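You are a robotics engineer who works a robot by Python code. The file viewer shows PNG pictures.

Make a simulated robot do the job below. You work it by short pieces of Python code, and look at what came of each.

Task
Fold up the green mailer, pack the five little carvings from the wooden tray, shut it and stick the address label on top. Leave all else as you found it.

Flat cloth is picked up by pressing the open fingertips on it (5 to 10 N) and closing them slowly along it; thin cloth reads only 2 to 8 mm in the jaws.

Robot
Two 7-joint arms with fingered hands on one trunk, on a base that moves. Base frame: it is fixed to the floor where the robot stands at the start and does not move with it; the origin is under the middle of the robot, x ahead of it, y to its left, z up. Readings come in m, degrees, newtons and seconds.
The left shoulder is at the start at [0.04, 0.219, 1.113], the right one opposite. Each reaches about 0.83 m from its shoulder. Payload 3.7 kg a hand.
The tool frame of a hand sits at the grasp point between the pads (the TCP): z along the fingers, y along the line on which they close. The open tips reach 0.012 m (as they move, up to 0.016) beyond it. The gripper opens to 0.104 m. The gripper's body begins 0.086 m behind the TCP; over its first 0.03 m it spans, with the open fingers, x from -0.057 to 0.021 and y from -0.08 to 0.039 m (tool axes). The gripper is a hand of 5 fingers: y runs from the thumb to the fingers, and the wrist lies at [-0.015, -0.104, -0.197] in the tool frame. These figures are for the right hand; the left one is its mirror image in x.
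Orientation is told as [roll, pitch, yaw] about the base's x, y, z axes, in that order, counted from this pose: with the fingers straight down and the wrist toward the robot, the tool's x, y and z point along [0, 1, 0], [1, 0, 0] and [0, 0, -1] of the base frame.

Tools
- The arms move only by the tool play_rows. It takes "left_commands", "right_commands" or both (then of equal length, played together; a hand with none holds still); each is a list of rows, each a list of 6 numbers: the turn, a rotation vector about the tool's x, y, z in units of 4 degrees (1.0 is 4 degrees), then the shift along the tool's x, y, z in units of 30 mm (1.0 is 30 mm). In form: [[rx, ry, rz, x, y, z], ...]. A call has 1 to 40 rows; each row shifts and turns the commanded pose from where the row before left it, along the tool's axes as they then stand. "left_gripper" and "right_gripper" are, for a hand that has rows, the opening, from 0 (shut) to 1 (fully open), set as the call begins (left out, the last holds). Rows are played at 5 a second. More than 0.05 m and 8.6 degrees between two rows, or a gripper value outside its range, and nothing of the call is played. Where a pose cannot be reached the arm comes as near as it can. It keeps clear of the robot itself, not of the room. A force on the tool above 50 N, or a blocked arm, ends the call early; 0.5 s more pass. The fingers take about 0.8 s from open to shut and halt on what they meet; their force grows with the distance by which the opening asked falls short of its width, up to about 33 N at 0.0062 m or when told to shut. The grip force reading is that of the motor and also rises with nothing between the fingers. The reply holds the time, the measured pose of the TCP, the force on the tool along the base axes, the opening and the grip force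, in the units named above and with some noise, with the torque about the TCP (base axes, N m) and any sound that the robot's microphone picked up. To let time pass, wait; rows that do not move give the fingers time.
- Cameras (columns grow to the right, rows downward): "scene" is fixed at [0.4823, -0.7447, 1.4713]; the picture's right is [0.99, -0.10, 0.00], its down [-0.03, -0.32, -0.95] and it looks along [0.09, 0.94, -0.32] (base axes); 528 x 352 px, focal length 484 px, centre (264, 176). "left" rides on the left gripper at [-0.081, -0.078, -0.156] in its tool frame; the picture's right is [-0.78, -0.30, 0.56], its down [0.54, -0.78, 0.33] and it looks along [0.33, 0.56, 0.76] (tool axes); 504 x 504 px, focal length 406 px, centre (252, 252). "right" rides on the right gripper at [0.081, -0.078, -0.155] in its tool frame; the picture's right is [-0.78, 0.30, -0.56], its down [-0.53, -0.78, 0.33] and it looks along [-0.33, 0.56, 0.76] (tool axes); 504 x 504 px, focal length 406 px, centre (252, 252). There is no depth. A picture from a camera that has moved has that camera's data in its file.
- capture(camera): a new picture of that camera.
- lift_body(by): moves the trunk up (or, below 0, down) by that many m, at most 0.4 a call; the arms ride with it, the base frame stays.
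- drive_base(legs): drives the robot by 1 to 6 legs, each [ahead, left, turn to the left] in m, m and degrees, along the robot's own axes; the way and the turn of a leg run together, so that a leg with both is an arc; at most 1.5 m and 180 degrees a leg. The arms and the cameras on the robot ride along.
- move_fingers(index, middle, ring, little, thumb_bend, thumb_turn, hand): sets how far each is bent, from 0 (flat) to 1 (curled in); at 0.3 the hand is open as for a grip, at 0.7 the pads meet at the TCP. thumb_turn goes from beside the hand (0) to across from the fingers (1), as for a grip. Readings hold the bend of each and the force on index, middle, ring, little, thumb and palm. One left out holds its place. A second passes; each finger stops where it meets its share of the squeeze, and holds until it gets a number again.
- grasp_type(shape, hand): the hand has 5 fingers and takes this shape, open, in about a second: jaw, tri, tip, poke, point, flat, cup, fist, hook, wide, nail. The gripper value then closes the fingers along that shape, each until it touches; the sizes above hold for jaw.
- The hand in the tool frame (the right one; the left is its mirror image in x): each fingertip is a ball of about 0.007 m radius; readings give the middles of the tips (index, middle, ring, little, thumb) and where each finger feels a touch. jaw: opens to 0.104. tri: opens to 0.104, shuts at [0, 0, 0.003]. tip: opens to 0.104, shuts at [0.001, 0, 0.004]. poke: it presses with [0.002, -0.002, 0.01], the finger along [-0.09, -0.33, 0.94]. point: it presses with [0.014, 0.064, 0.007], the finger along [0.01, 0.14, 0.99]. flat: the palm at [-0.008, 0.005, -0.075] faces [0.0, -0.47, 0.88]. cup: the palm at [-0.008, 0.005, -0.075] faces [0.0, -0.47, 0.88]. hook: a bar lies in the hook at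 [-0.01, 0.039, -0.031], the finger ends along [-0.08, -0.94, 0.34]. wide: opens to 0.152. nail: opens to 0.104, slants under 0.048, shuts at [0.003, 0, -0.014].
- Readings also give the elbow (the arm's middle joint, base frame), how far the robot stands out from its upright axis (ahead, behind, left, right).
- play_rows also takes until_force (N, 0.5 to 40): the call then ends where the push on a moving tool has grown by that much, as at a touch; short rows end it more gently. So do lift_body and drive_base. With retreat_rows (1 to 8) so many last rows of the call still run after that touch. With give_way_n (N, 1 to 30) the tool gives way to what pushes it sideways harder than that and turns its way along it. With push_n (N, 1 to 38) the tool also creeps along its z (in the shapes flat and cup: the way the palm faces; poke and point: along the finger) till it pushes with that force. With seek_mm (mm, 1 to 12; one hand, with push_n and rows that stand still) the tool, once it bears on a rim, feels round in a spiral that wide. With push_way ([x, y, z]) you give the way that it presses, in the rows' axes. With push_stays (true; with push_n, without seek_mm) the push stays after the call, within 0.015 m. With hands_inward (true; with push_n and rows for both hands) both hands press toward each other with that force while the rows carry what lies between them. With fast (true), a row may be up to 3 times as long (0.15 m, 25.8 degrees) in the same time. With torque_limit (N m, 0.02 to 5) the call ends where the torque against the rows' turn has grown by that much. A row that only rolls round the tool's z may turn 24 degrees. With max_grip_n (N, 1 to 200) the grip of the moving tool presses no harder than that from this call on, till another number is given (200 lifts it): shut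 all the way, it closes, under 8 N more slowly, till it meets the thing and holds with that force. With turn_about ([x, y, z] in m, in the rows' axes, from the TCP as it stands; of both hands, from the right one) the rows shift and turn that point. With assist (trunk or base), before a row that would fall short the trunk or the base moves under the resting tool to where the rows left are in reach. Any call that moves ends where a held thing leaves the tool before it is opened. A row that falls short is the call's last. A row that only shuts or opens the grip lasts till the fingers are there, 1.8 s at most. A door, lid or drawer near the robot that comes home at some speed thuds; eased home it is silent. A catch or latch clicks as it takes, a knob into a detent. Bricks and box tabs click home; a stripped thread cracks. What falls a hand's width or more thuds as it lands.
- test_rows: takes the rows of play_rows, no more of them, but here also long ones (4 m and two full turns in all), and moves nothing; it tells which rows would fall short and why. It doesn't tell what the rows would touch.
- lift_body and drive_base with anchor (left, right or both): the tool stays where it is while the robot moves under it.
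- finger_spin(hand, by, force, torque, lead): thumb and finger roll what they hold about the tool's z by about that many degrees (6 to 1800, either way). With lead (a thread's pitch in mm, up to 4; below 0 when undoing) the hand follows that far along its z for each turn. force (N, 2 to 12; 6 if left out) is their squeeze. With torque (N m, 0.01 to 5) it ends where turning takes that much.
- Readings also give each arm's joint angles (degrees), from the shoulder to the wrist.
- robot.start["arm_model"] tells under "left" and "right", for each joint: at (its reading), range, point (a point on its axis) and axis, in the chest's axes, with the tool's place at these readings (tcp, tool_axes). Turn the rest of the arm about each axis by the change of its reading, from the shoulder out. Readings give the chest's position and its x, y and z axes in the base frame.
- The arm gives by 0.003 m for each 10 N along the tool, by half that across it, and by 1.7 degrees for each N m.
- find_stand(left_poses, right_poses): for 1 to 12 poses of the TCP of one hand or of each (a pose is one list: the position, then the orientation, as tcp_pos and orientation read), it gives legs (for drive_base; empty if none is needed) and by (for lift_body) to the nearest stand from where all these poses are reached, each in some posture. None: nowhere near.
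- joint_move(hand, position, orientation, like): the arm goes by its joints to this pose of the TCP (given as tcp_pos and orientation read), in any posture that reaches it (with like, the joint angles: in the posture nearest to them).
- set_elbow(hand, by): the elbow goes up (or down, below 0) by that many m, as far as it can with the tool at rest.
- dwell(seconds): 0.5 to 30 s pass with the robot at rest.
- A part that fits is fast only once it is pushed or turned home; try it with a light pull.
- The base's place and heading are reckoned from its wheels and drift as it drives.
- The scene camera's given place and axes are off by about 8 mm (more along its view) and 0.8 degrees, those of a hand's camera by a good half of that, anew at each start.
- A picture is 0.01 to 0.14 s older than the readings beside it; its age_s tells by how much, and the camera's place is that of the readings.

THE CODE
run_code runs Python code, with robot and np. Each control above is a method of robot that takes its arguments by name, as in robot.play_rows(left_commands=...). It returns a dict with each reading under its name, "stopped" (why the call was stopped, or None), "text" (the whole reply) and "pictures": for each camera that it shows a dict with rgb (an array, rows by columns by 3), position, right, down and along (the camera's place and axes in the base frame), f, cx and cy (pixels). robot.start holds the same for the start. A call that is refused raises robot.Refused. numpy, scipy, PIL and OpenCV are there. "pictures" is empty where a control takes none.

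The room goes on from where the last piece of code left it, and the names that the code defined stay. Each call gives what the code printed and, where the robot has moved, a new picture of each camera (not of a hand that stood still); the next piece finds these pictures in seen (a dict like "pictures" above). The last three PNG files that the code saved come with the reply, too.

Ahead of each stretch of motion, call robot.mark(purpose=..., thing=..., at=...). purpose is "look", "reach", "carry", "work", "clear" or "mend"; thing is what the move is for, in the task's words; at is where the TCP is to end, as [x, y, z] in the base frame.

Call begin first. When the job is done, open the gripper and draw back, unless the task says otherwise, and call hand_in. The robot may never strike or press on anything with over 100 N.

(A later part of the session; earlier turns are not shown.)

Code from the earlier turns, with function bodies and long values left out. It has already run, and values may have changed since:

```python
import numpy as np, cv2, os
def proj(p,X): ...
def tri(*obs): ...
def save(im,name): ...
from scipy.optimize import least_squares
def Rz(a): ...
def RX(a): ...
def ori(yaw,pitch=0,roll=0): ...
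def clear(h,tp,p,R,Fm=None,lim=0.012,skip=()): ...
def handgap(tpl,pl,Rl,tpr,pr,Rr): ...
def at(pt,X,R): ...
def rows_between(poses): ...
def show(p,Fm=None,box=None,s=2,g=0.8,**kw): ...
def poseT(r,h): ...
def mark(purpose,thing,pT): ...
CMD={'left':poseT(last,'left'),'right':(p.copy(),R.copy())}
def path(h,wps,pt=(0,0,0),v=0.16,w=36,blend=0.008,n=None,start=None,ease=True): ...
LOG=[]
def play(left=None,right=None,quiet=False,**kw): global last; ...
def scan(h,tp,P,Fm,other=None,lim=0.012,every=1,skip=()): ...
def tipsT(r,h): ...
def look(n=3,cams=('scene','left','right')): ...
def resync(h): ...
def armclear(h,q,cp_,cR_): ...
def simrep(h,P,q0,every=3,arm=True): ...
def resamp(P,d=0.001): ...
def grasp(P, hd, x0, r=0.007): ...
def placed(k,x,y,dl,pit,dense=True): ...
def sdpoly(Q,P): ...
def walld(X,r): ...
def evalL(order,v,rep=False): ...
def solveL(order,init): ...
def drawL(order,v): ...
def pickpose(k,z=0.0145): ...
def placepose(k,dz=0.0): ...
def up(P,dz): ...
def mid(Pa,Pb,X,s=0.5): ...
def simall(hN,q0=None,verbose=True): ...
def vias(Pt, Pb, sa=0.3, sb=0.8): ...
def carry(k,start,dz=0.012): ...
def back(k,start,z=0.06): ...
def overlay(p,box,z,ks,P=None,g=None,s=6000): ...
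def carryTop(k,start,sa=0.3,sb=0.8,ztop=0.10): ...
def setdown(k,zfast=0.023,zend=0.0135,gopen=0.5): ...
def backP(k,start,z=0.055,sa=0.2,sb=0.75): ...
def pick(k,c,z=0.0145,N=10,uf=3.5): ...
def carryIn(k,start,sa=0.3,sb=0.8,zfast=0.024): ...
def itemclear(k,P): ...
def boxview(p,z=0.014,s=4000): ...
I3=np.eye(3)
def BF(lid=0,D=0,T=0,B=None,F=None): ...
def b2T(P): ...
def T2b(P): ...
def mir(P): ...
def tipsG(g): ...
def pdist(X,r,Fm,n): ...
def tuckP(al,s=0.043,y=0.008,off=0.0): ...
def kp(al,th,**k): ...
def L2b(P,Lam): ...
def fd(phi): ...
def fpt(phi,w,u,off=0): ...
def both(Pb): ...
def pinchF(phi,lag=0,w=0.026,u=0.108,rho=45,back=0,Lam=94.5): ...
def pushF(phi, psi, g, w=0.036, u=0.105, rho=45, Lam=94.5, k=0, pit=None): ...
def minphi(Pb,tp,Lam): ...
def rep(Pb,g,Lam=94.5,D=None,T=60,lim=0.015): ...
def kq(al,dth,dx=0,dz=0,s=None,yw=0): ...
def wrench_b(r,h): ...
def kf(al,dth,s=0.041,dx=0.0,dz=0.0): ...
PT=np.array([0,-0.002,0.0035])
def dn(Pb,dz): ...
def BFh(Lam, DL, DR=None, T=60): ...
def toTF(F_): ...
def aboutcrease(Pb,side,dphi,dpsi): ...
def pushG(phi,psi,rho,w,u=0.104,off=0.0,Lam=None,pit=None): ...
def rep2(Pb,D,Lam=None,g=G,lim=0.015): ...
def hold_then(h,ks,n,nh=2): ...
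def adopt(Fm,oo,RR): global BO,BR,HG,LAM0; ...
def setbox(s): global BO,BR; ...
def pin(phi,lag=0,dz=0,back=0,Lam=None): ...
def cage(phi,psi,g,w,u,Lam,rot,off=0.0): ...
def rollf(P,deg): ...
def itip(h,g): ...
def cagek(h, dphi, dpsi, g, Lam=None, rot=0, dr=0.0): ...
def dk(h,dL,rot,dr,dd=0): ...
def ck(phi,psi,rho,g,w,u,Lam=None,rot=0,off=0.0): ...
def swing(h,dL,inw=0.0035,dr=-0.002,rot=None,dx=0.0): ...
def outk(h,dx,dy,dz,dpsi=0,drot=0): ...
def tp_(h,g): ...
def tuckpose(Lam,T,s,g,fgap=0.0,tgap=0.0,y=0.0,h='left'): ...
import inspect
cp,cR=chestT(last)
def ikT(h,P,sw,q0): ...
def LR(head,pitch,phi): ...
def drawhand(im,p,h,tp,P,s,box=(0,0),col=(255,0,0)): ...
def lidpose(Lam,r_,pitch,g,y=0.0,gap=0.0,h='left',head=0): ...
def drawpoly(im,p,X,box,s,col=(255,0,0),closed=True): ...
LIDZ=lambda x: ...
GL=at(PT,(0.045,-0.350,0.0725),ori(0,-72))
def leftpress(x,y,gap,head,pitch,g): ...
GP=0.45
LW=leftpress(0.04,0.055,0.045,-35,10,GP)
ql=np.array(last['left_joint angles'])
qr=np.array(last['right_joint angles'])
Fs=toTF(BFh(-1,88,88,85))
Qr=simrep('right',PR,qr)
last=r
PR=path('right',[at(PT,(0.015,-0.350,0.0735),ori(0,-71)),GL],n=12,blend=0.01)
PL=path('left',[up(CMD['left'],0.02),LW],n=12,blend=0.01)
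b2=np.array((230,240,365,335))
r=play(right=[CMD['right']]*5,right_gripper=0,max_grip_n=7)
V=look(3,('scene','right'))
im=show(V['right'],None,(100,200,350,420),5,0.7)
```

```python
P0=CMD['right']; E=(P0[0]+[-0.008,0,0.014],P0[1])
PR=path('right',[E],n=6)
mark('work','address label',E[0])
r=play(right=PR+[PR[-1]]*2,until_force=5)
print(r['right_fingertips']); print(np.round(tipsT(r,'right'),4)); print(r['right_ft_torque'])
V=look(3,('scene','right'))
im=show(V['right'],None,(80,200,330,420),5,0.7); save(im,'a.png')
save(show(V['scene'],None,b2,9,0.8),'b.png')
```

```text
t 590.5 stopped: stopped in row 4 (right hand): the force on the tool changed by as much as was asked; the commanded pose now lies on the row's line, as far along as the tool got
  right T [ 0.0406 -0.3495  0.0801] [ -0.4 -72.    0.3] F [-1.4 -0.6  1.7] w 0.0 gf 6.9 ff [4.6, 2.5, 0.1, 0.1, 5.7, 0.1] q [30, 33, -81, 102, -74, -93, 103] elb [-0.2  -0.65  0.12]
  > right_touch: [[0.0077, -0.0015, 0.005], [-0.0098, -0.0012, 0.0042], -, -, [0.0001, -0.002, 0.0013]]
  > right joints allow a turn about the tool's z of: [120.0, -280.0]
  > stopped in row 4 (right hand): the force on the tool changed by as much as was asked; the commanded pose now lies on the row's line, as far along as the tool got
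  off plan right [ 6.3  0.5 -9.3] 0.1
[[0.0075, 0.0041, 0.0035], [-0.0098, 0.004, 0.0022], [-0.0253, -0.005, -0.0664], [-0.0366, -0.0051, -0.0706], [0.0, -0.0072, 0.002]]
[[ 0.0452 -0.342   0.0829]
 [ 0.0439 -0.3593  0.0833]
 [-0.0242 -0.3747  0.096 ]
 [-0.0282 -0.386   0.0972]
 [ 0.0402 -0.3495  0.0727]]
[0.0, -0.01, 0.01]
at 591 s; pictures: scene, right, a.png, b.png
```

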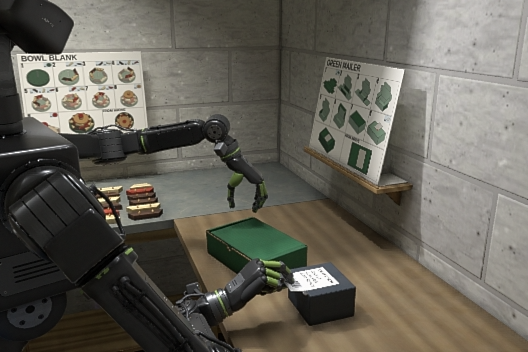

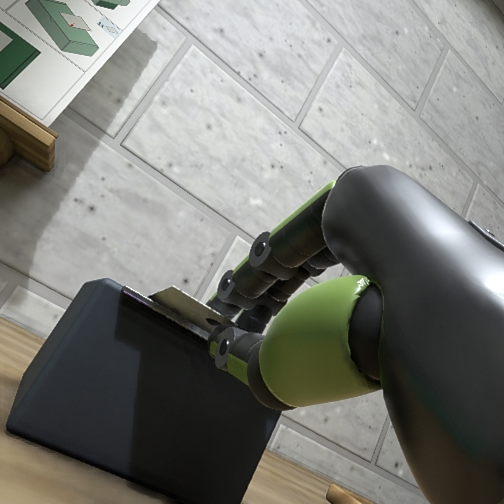

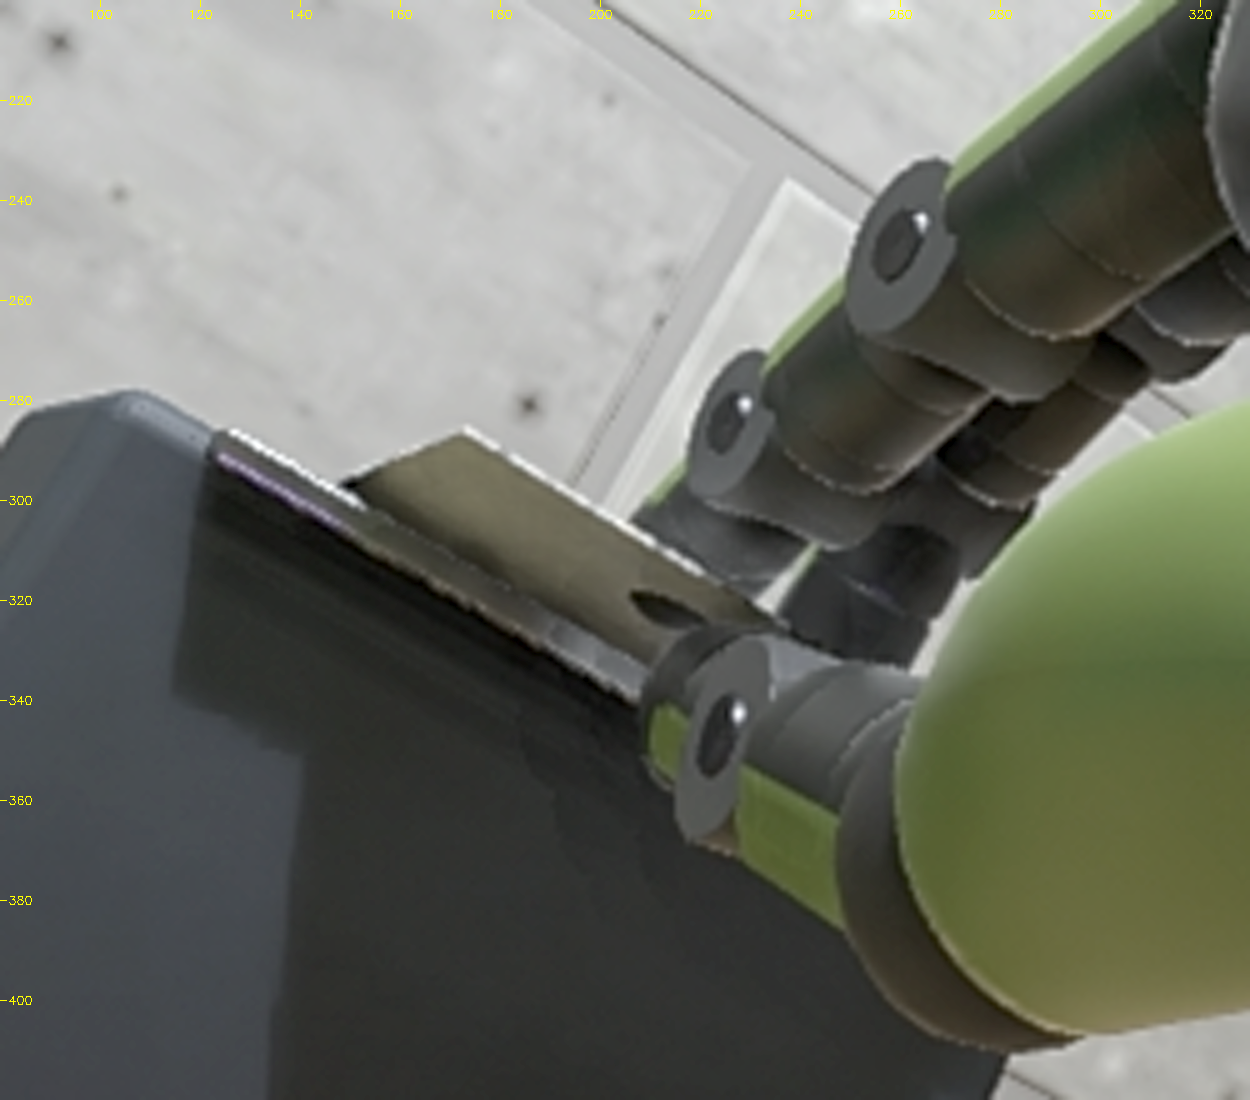

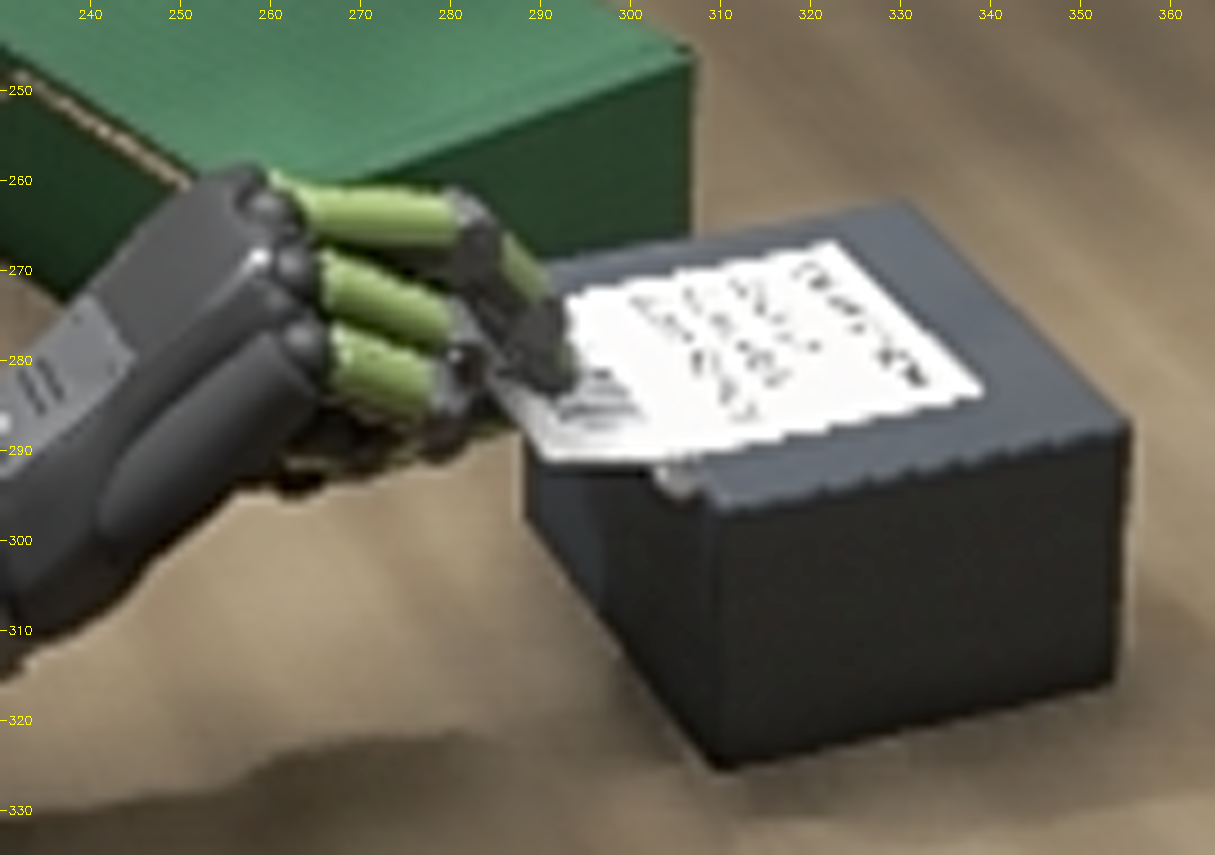

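```python
P0=CMD['right']; E=(P0[0]+[-0.015,0,0.05],P0[1])
PR=path('right',[E],v=0.03)
mark('carry','address label',E[0])
r=play(right=PR+[PR[-1]]*2,until_force=5)
print(r['right_fingertips']); print(np.round(tipsT(r,'right'),4)); print(r['right_ft_torque'])
V=look(3,('scene','right'))
im=show(V['right'],None,(20,180,330,460),4,0.7); save(im,'a.png')
b2=np.array((230,220,365,325)); save(show(V['scene'],None,b2,9,0.8),'b.png')
```

```text
t 593.5 stopped: None
  right T [ 0.0259 -0.3505  0.1307] [ -0.5 -72.    0.4] F [-0.4 -0.1  0.2] w 0.0 gf 6.9 ff [3.0, 2.4, 0.1, 0.0, 5.9, 0.0] q [30, 35, -79, 113, -73, -94, 93] elb [-0.2  -0.66  0.13]
  > left_mean force: [0.23, -0.01, 0.07]
  > right_mean force: [0.74, -0.07, -0.07]
  > right_touch: [[0.0081, -0.0024, 0.0039], [-0.0094, -0.0015, 0.0032], -, -, [0.0001, -0.0016, 0.0033]]
  > right joints allow a turn about the tool's z of: [130.0, -280.0]
  off plan right [ 0.3 -1.   0.6] 0.0
[[0.0087, 0.0031, 0.0041], [-0.0098, 0.004, 0.0022], [-0.0253, -0.005, -0.0664], [-0.0366, -0.0051, -0.0706], [0.0, -0.0072, 0.002]]
[[ 0.0307 -0.3418  0.1324]
 [ 0.0292 -0.3603  0.1339]
 [-0.0389 -0.3757  0.1466]
 [-0.0429 -0.387   0.1478]
 [ 0.0255 -0.3505  0.1233]]
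[0.01, 0.01, 0.0]
at 594 s; pictures: scene, right, a.png, b.png
```

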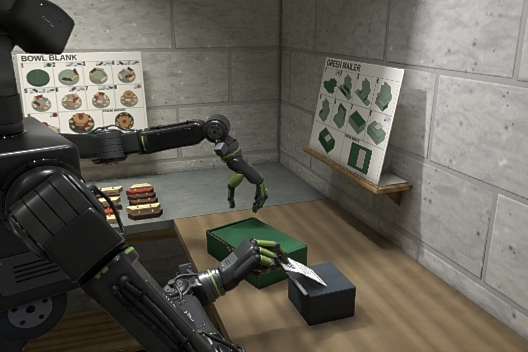

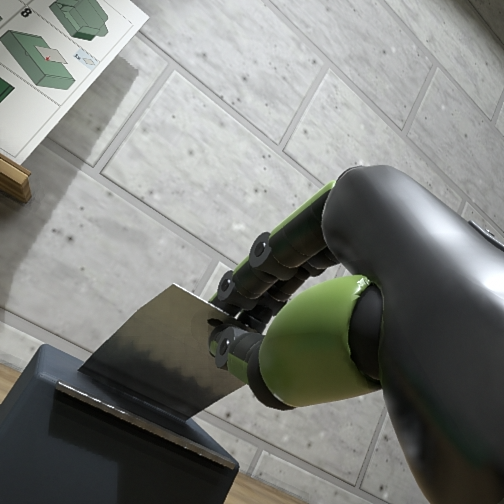

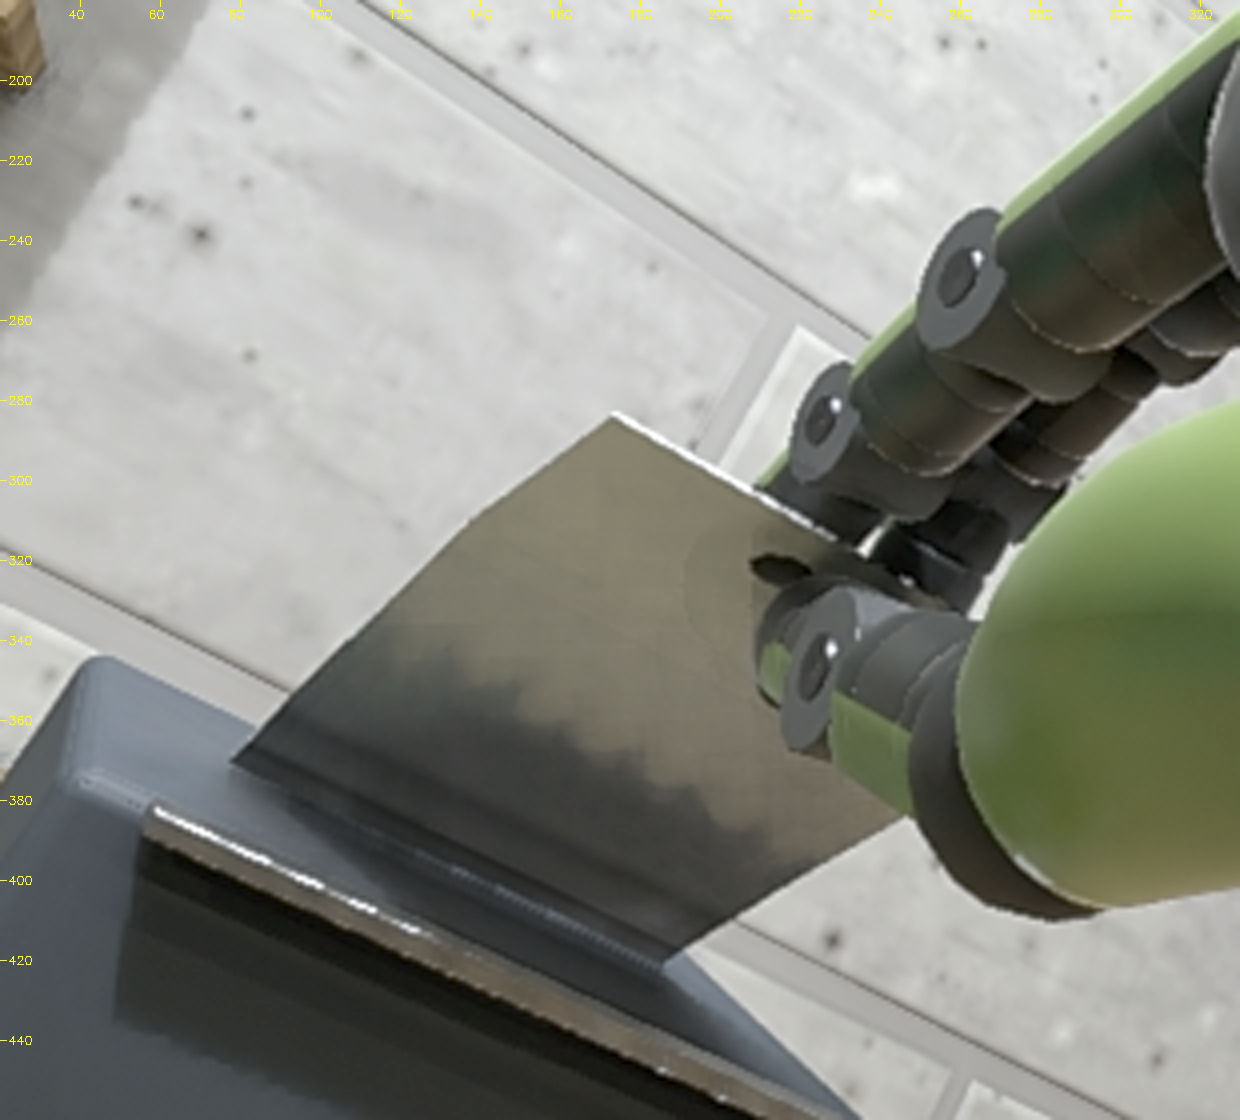

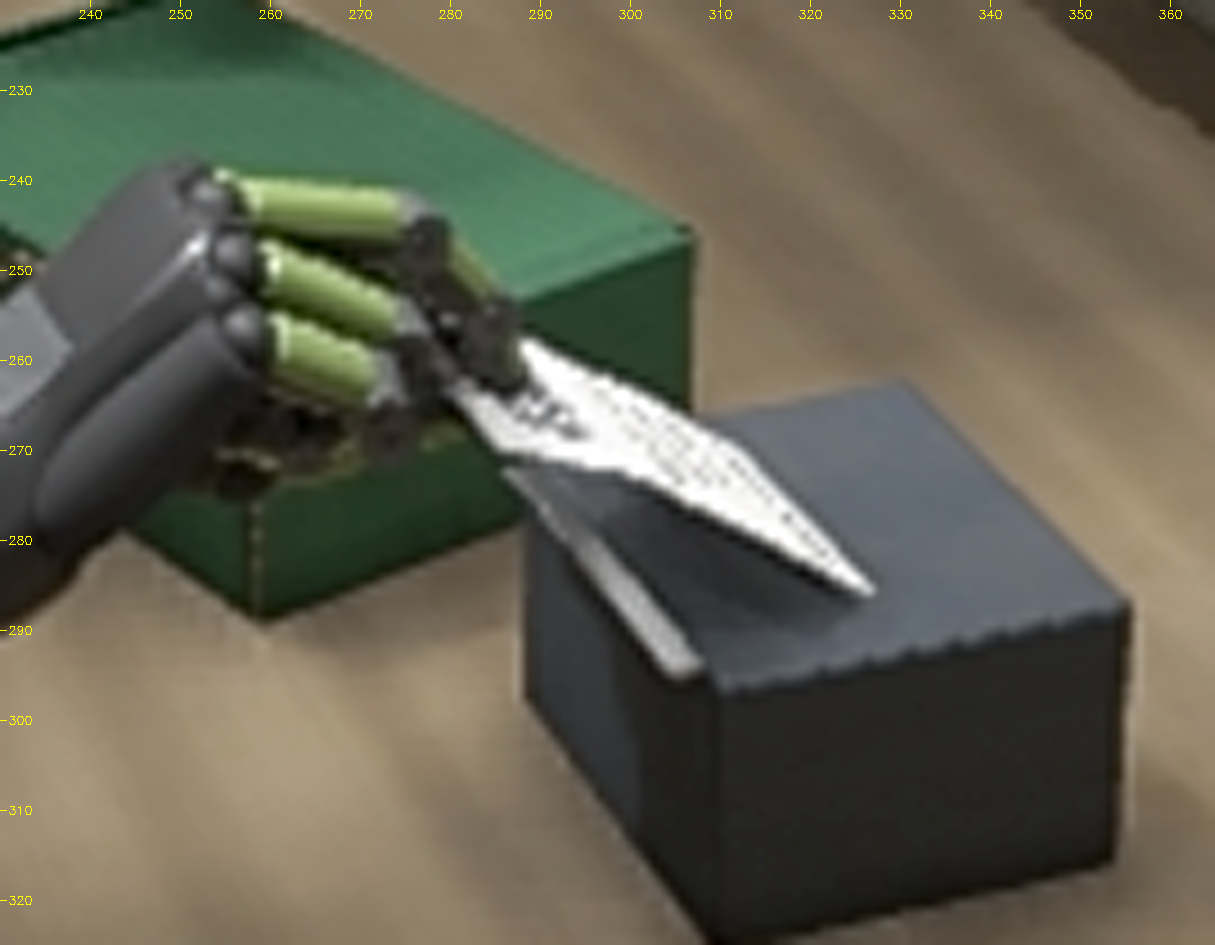

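```python
LL,LWd=0.1155,0.077
def labelpts(x,nseg=4):
    o=x[:3]; R=Rz(x[3])@RX(x[4]); P=[np.zeros(3)]
    for a in x[5:5+nseg]: P.append(P[-1]+LL/nseg*np.array([np.cos(np.radians(a)),0,-np.sin(np.radians(a))]))
    P=np.array(P); return o+(P+[0,LWd/2,0])@R.T, o+(P-[0,LWd/2,0])@R.T
def fitlabel(obs,x0,nseg=4):
    def f(x):
        L_,R_=labelpts(x,nseg); r=[]
        for p,side,k,uv,w in obs: r+=list((proj(p,(L_ if side=='L' else R_)[k])-uv)*w)
        return np.r_[r,np.diff(x[5:],2)*0.03,(x[3:]-x0[3:])*1e-3]
    s=least_squares(f,x0,x_scale=np.r_[[.001]*3,[1]*(2+nseg)]); print(np.round(s.x,4),'res',np.round(s.fun[:2*len(obs)],1)); return s.x
pr_,ps_=V['right'],V['scene']
obs=[(pr_,'L',0,(173,283),1),(pr_,'L',1,(137,310),.7),(pr_,'L',4,(77.5,370.5),1),(pr_,'R',4,(186,421),1),
     (ps_,'R',0,(286.5,270),.5),(ps_,'R',1,(299.5,272.5),.5),(ps_,'R',4,(327.5,286.5),.5),(ps_,'L',4,(312,269.5),.3)]
xl=fitlabel(obs,np.array([0.015,-0.35,0.132,0,0,18,32,38,40.]))
L_,R_=labelpts(xl); print(np.round(L_,4)); print(np.round(R_,4))
Pm=poseT(last,'right'); LT=[(L_-Pm[0])@Pm[1],(R_-Pm[0])@Pm[1]]; print(np.round((LT[0]+LT[1])/2,4))
b1=np.array((20,180,330,460)); im=show(pr_,None,b1,4,0.7); drawpoly(im,pr_,np.vstack([L_,R_[::-1]]),b1,4); save(im,'a.png')
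im=show(ps_,None,b2,9,0.8); drawpoly(im,ps_,np.vstack([L_,R_[::-1]]),b2,9); save(im,'b.png')
save(show(pr_,None,(0,0,160,180),6,1.0),'c.png')
```

```text
[ 0.0208 -0.3505  0.133   0.4745 -0.4614 31.3328 16.3955 24.7528 52.9466] res [-1.2 -0.3  2.5  1.  -1.  -0.5  0.4  0.3  0.4 -0.8 -0.6  0.2  0.6 -0.6  0.2 -0.2]
[[ 0.0204 -0.312   0.1327]
 [ 0.0451 -0.3119  0.1177]
 [ 0.0728 -0.3118  0.1096]
 [ 0.099  -0.3116  0.0975]
 [ 0.1164 -0.3117  0.0744]]
[[ 0.0211 -0.389   0.1334]
 [ 0.0457 -0.3889  0.1183]
 [ 0.0734 -0.3888  0.1102]
 [ 0.0997 -0.3886  0.0981]
 [ 0.1171 -0.3887  0.0751]]
[[ 0.      0.0006 -0.0056]
 [ 0.0001 -0.006   0.0225]
 [ 0.0003 -0.0052  0.0514]
 [ 0.0005 -0.0086  0.0801]
 [ 0.0005 -0.0252  0.1037]]
at 594 s; pictures: a.png, b.png, c.png
```

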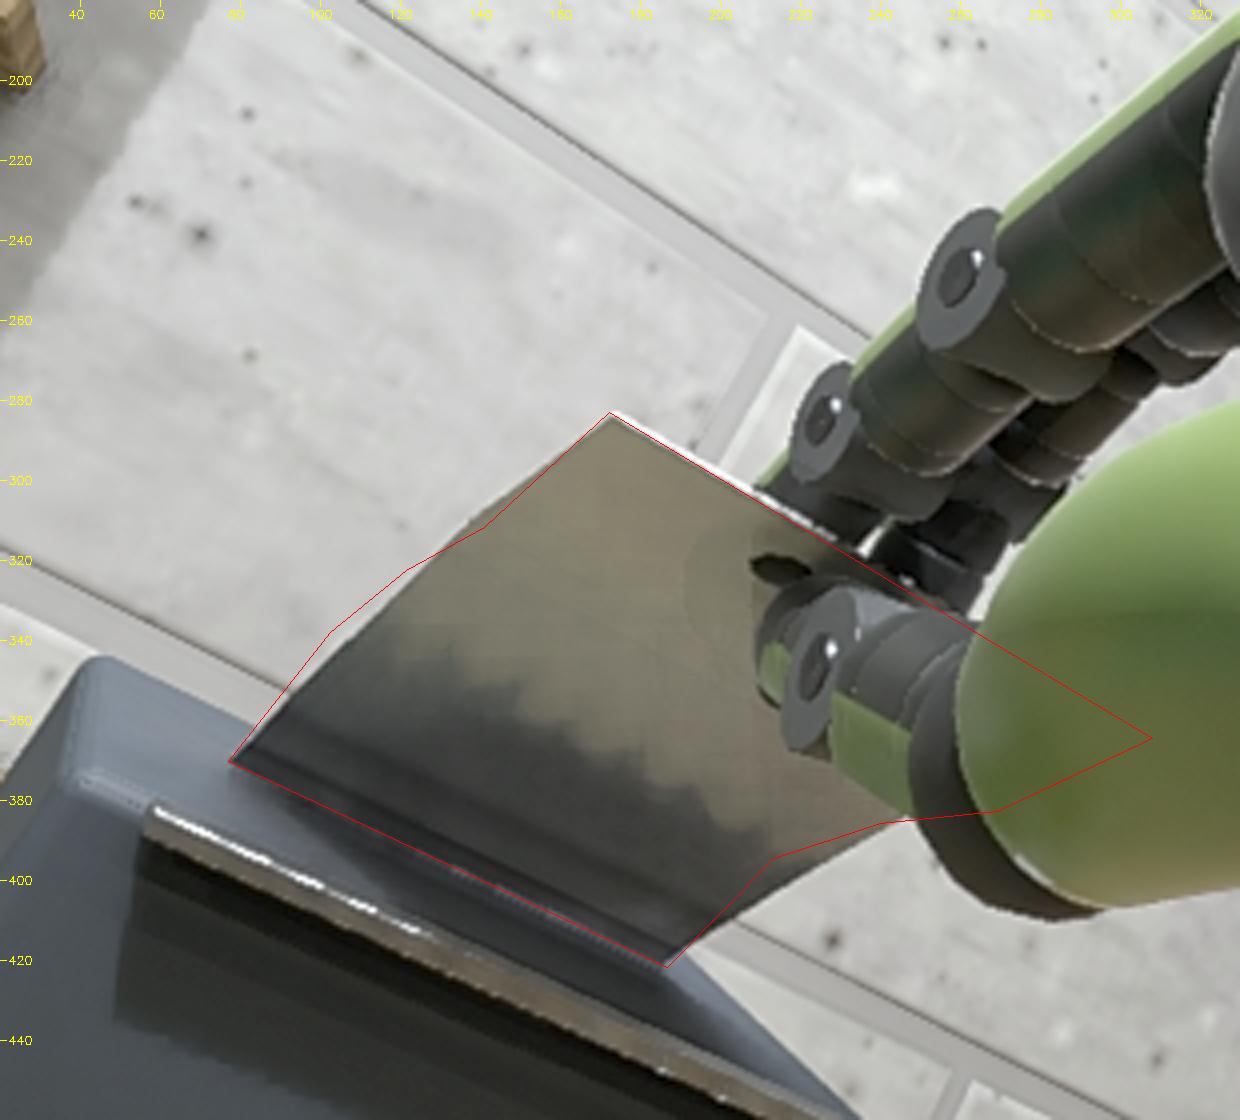

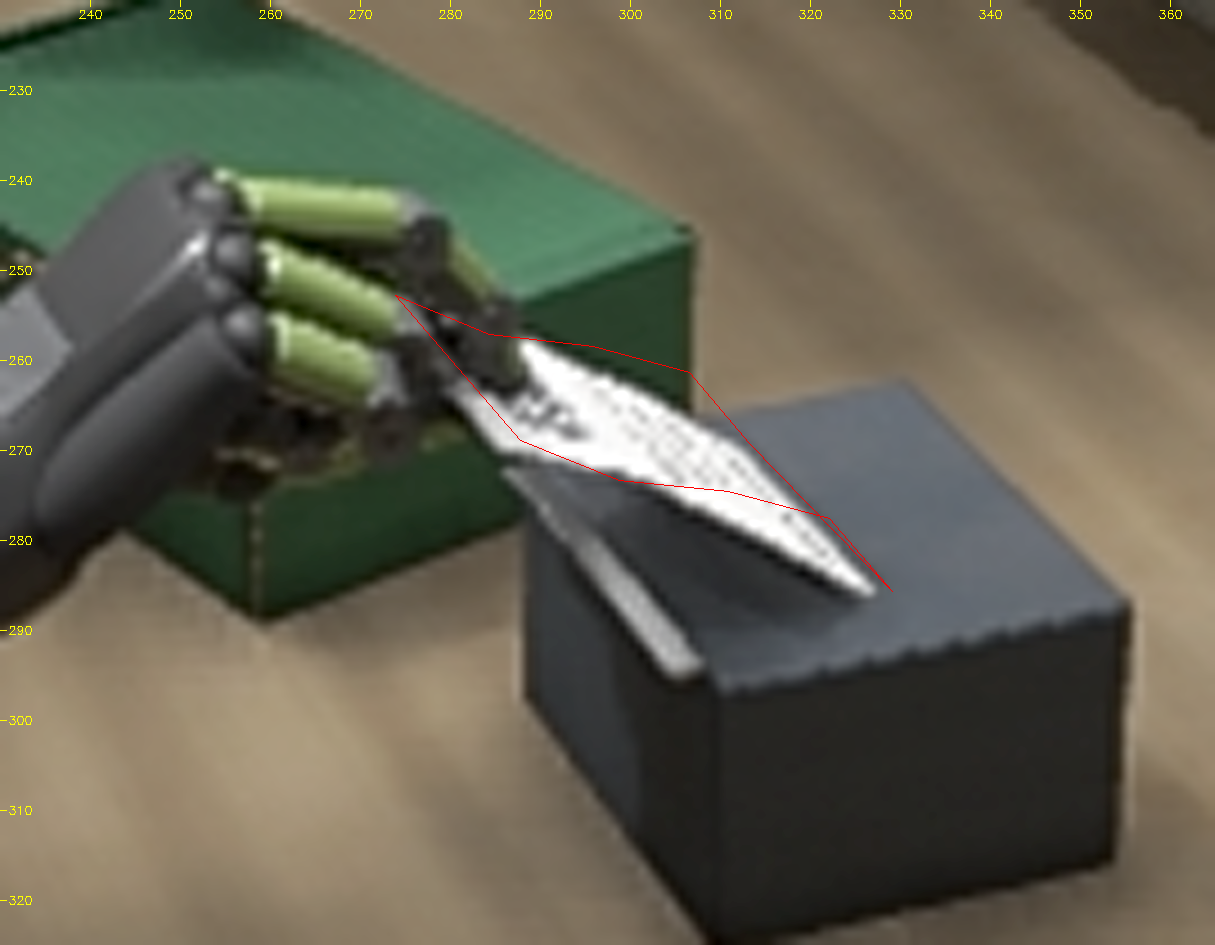

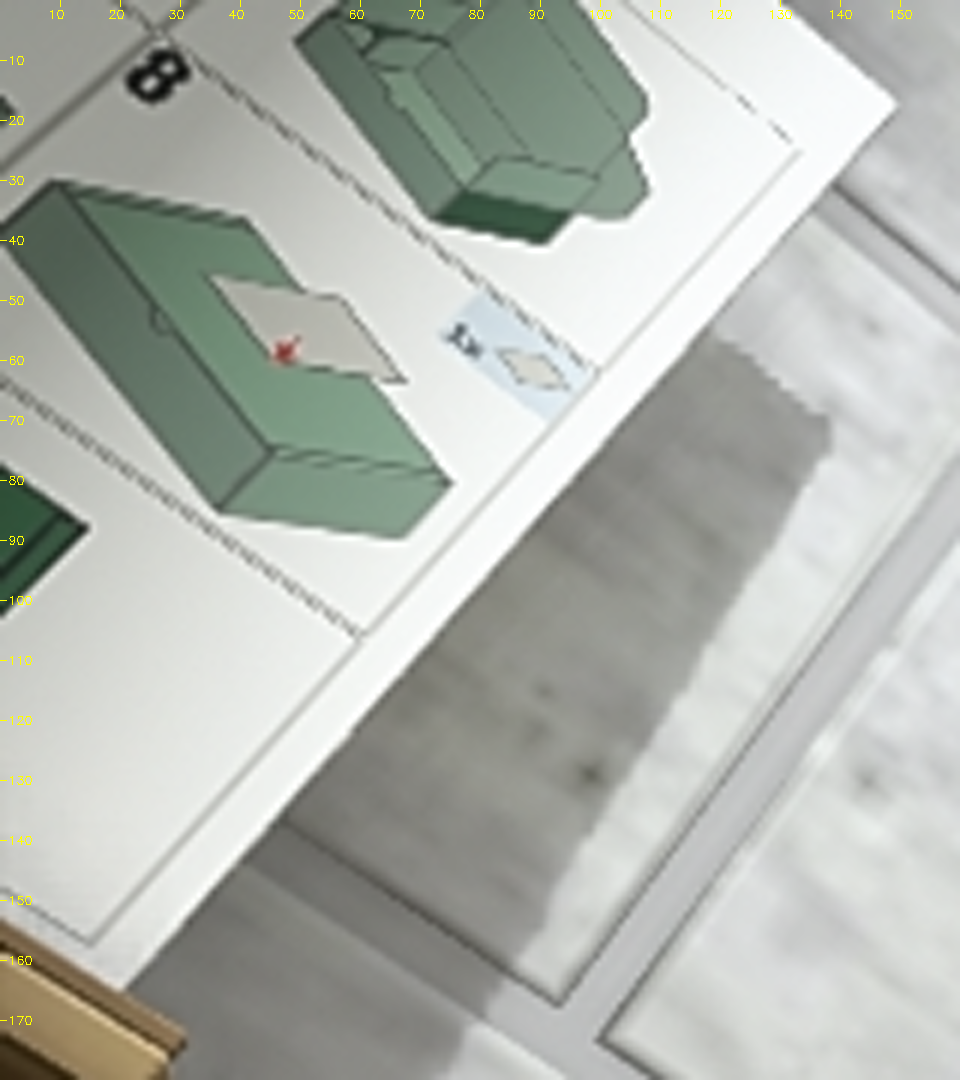

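```python
PP=np.array([0,-0.002,0.003]); tri0=np.array(last['right_fingertips'])
FE=(LT[0][-1]+LT[1][-1])/2
YL=-0.020
Pm=poseT(last,'right'); print(Pm[1]@(FE-PP))
H0=b2T(at(FE,(0.060,YL,0.0712+0.012),ori(0,-72))); print(T2b(H0)[0])
P0=CMD['right']; mid1=(P0[0]+[0,0.02,0.022],P0[1]); mid2=up(H0,0.012); mid2=(mid2[0]+[0.003,-0.03,0],mid2[1])
PR=path('right',[mid1,mid2,H0],v=0.10,w=20,blend=0.012); print(len(PR))
qr=np.array(last['right_joint angles']); Qr=simrep('right',PR,qr)
scan('right',tri0,PR,Fs,other=(tp_('left',GP),CMD['left']),lim=0.03)
print(np.round([ (p+R@FE)[2] for p,R in PR],3))
print(robot.test_rows(right_commands=rows_between(PR))['text'][:300])
```

```text
[ 0.0886  0.0004 -0.0532]
[-0.0309 -0.0205  0.1392]
15
   0 [30, 35, -79, 113, -73, -94, 93] m 22 err 3 ('table', 71, array([-0.19, -0.66,  0.13]))
   3 [33, 30, -78, 113, -71, -93, 88] m 22 err 0 ('table', 87, array([-0.18, -0.63,  0.12]))
   6 [36, 24, -79, 108, -70, -88, 89] m 27 err 0 ('table', 84, array([-0.17, -0.6 ,  0.12]))
   9 [39, 18, -80, 102, -68, -83, 91] m 32 err 0 ('table', 81, array([-0.17, -0.56,  0.12]))
   12 [41, 11, -82, 93, -67, -79, 94] m 34 err 0 ('table', 73, array([-0.16, -0.52,  0.12]))
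   14 [41, 8, -82, 89, -68, -79, 96] m 31 err 0 ('table', 69, array([-0.17, -0.5 ,  0.12]))
[0.074 0.079 0.088 0.095 0.096 0.096 0.096 0.096 0.096 0.096 0.096 0.095 0.09  0.086 0.084]
every row is in reach
right fingertips at the last pose, as now bent (base frame): [[0.565, 0.402, 0.994], [0.574, 0.387, 0.995], [0.524, 0.337, 1.008], [0.526, 0.325, 1.009], [0.565, 0.392, 0.984]]
at 594 s; pictures: scene
```

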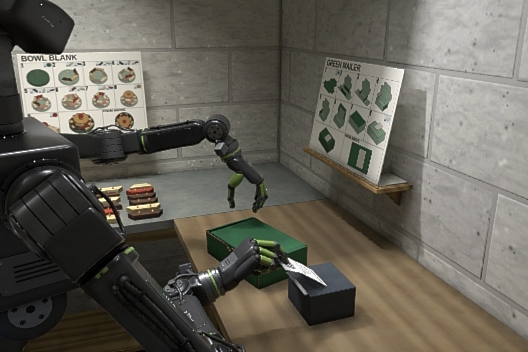

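```python
mark('carry','address label',H0[0])
r=play(right=PR)
V=look(3)
Pm=poseT(last,'right'); Lw=[Pm[0]+LT[k]@Pm[1].T for k in (0,1)]
TGT=np.array([b2T((np.array(x),I3))[0] for x in [(-0.0555,YL+0.0385,0.069),(0.06,YL+0.0385,0.071),(0.06,YL-0.0385,0.071),(-0.0555,YL-0.0385,0.069)]])
poly=np.array([Lw[0][0],Lw[0][-1],Lw[1][-1],Lw[1][0]])
for c,bb,s,n in (('left',np.array((0,0,504,504)),2,'a.png'),('right',np.array((0,180,330,504)),3,'b.png'),('scene',np.array((195,180,325,295)),9,'c.png')):
    im=show(V[c],Fs if c!='scene' else None,bb,s,0.8); drawpoly(im,V[c],poly,bb,s); drawpoly(im,V[c],TGT,bb,s,(255,255,0)); save(im,n)
```

```text
t 597.4 stopped: None
  right T [ 0.0253 -0.1305  0.1398] [ -0.  -71.9  17.2] F [ 0.6  0.6 -0.2] w 0.0 gf 6.9 ff [2.8, 2.1, 0.0, 0.1, 5.2, 0.0] q [41, 8, -82, 89, -68, -79, 96] elb [-0.17 -0.5   0.13]
  > right_touch: [[0.0086, -0.0027, 0.0038], [-0.0098, 0.0002, 0.0028], -, -, [0.0003, -0.0029, 0.0028]]
  > right joints allow a turn about the tool's z of: [50.0, -160.0]
  off plan right [-1.8 -0.7  0.1] 0.1
at 597 s; pictures: scene, right, a.png, b.png, c.png
```

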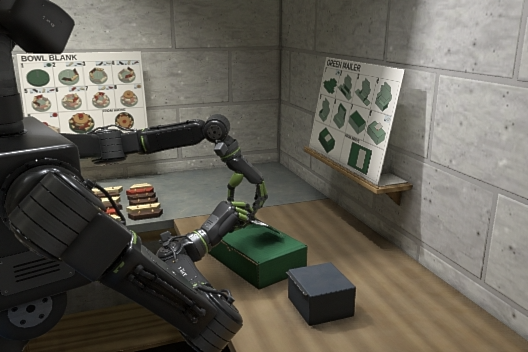

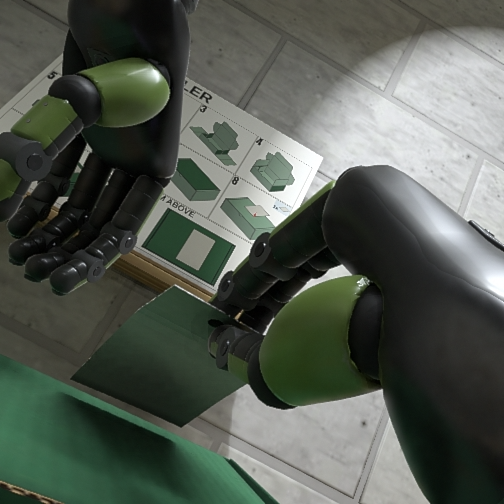

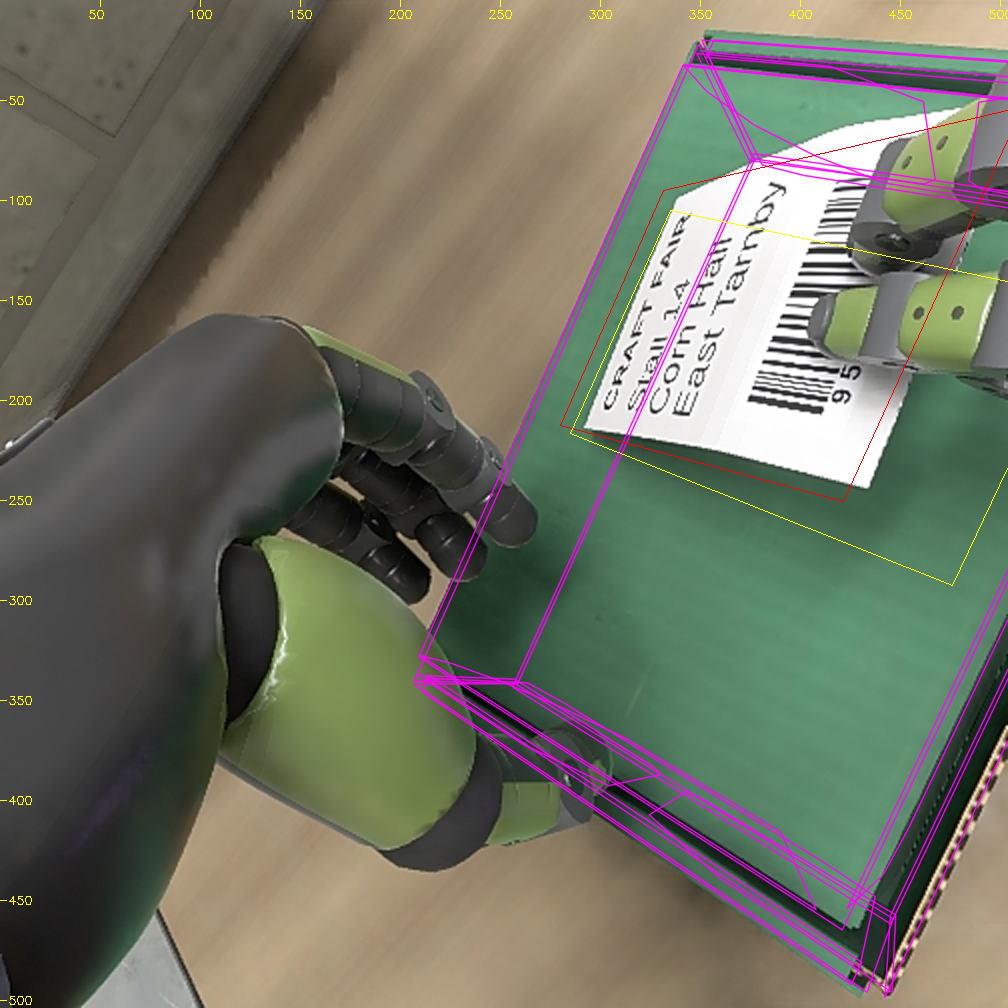

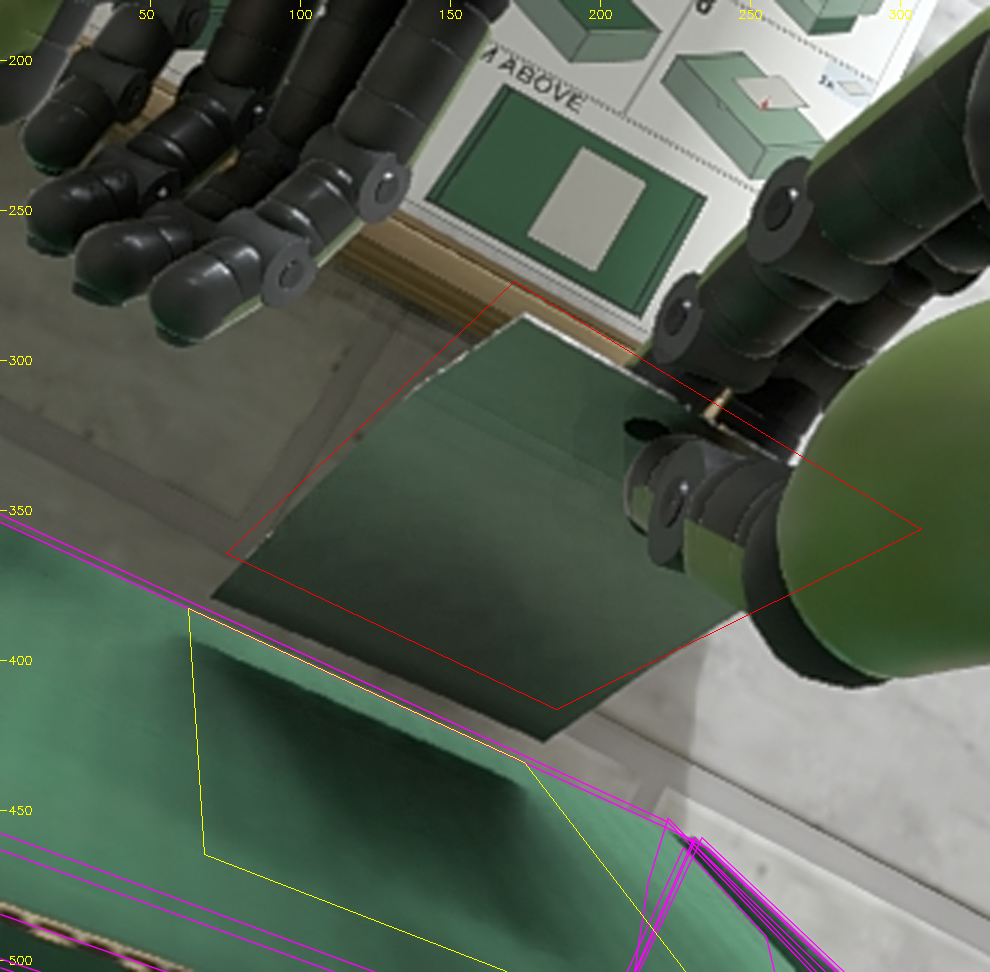

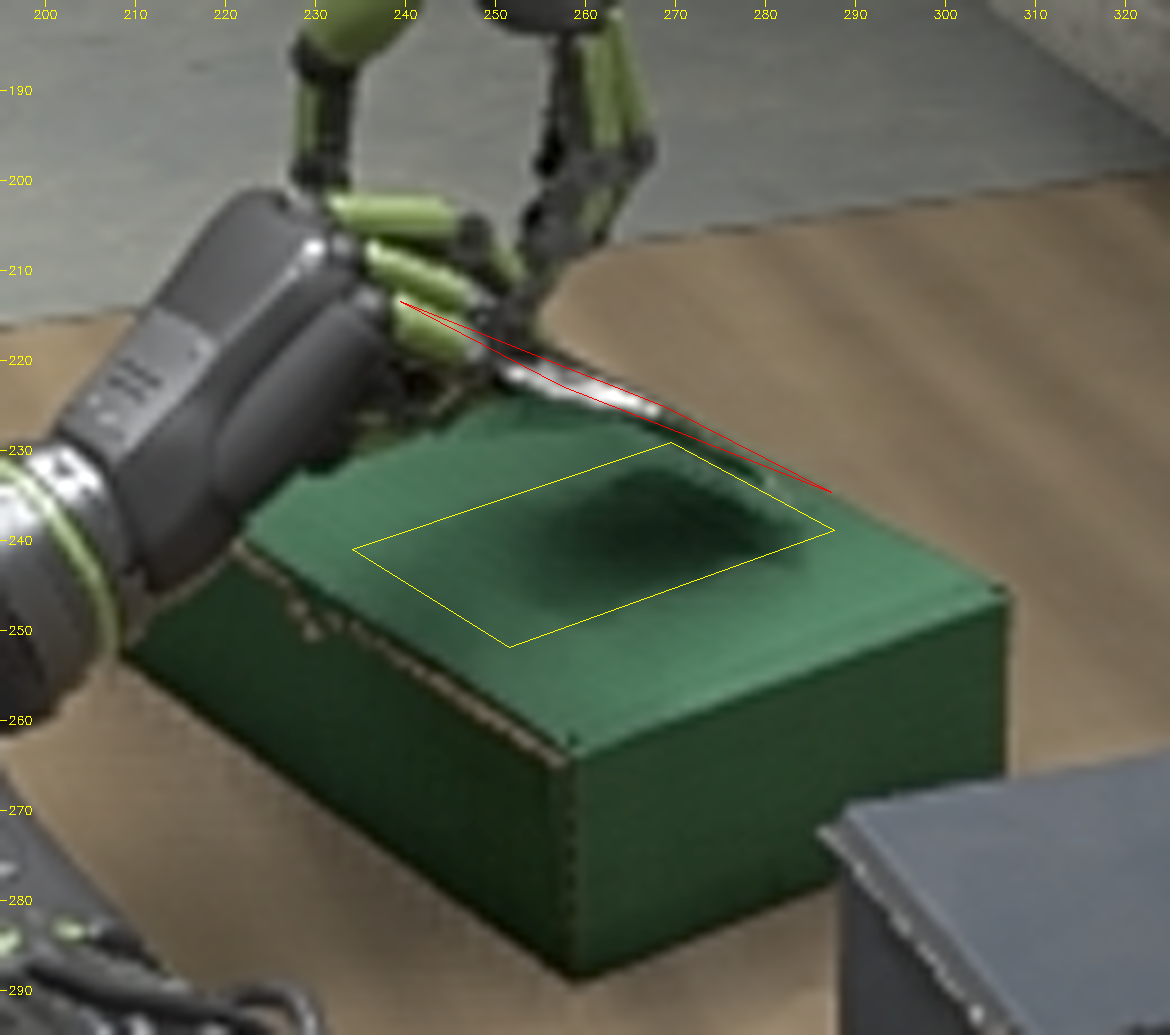

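```python
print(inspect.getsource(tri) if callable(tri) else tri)
def tri2(obs):
    A=np.zeros((3,3)); b=np.zeros(3)
    for p,uv in obs:
        d=np.array(p['along'])+(uv[0]-p['cx'])/p['f']*np.array(p['right'])+(uv[1]-p['cy'])/p['f']*np.array(p['down']); d/=np.linalg.norm(d); M=np.eye(3)-np.outer(d,d); A+=M; b+=M@np.array(p['position'])
    X=np.linalg.solve(A,b); return X,[np.round(proj(p,X)-uv,1) for p,uv in obs]
for n,a,b in (('far-left',(292,214),(70,378)),('far-right',(337.5,99),(180.5,426.5)),('near-left',(434,243.5),(175,284))):
    X,res=tri2([(V['left'],np.array(a)),(V['right'],np.array(b))]); print(n,np.round(T2b((X,I3))[0],4),res)
save(show(V['right'],None,(130,195,245,295),10,0.8),'a.png')
```

```text
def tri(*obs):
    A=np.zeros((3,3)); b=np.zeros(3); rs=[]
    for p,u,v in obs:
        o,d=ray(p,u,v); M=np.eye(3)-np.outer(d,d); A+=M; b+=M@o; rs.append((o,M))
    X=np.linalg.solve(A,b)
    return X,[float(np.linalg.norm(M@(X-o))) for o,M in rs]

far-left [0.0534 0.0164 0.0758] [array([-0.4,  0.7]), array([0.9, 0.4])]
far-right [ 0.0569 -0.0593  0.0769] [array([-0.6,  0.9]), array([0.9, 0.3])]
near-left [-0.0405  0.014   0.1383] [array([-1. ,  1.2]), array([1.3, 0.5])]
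at 597 s; pictures: a.png
```

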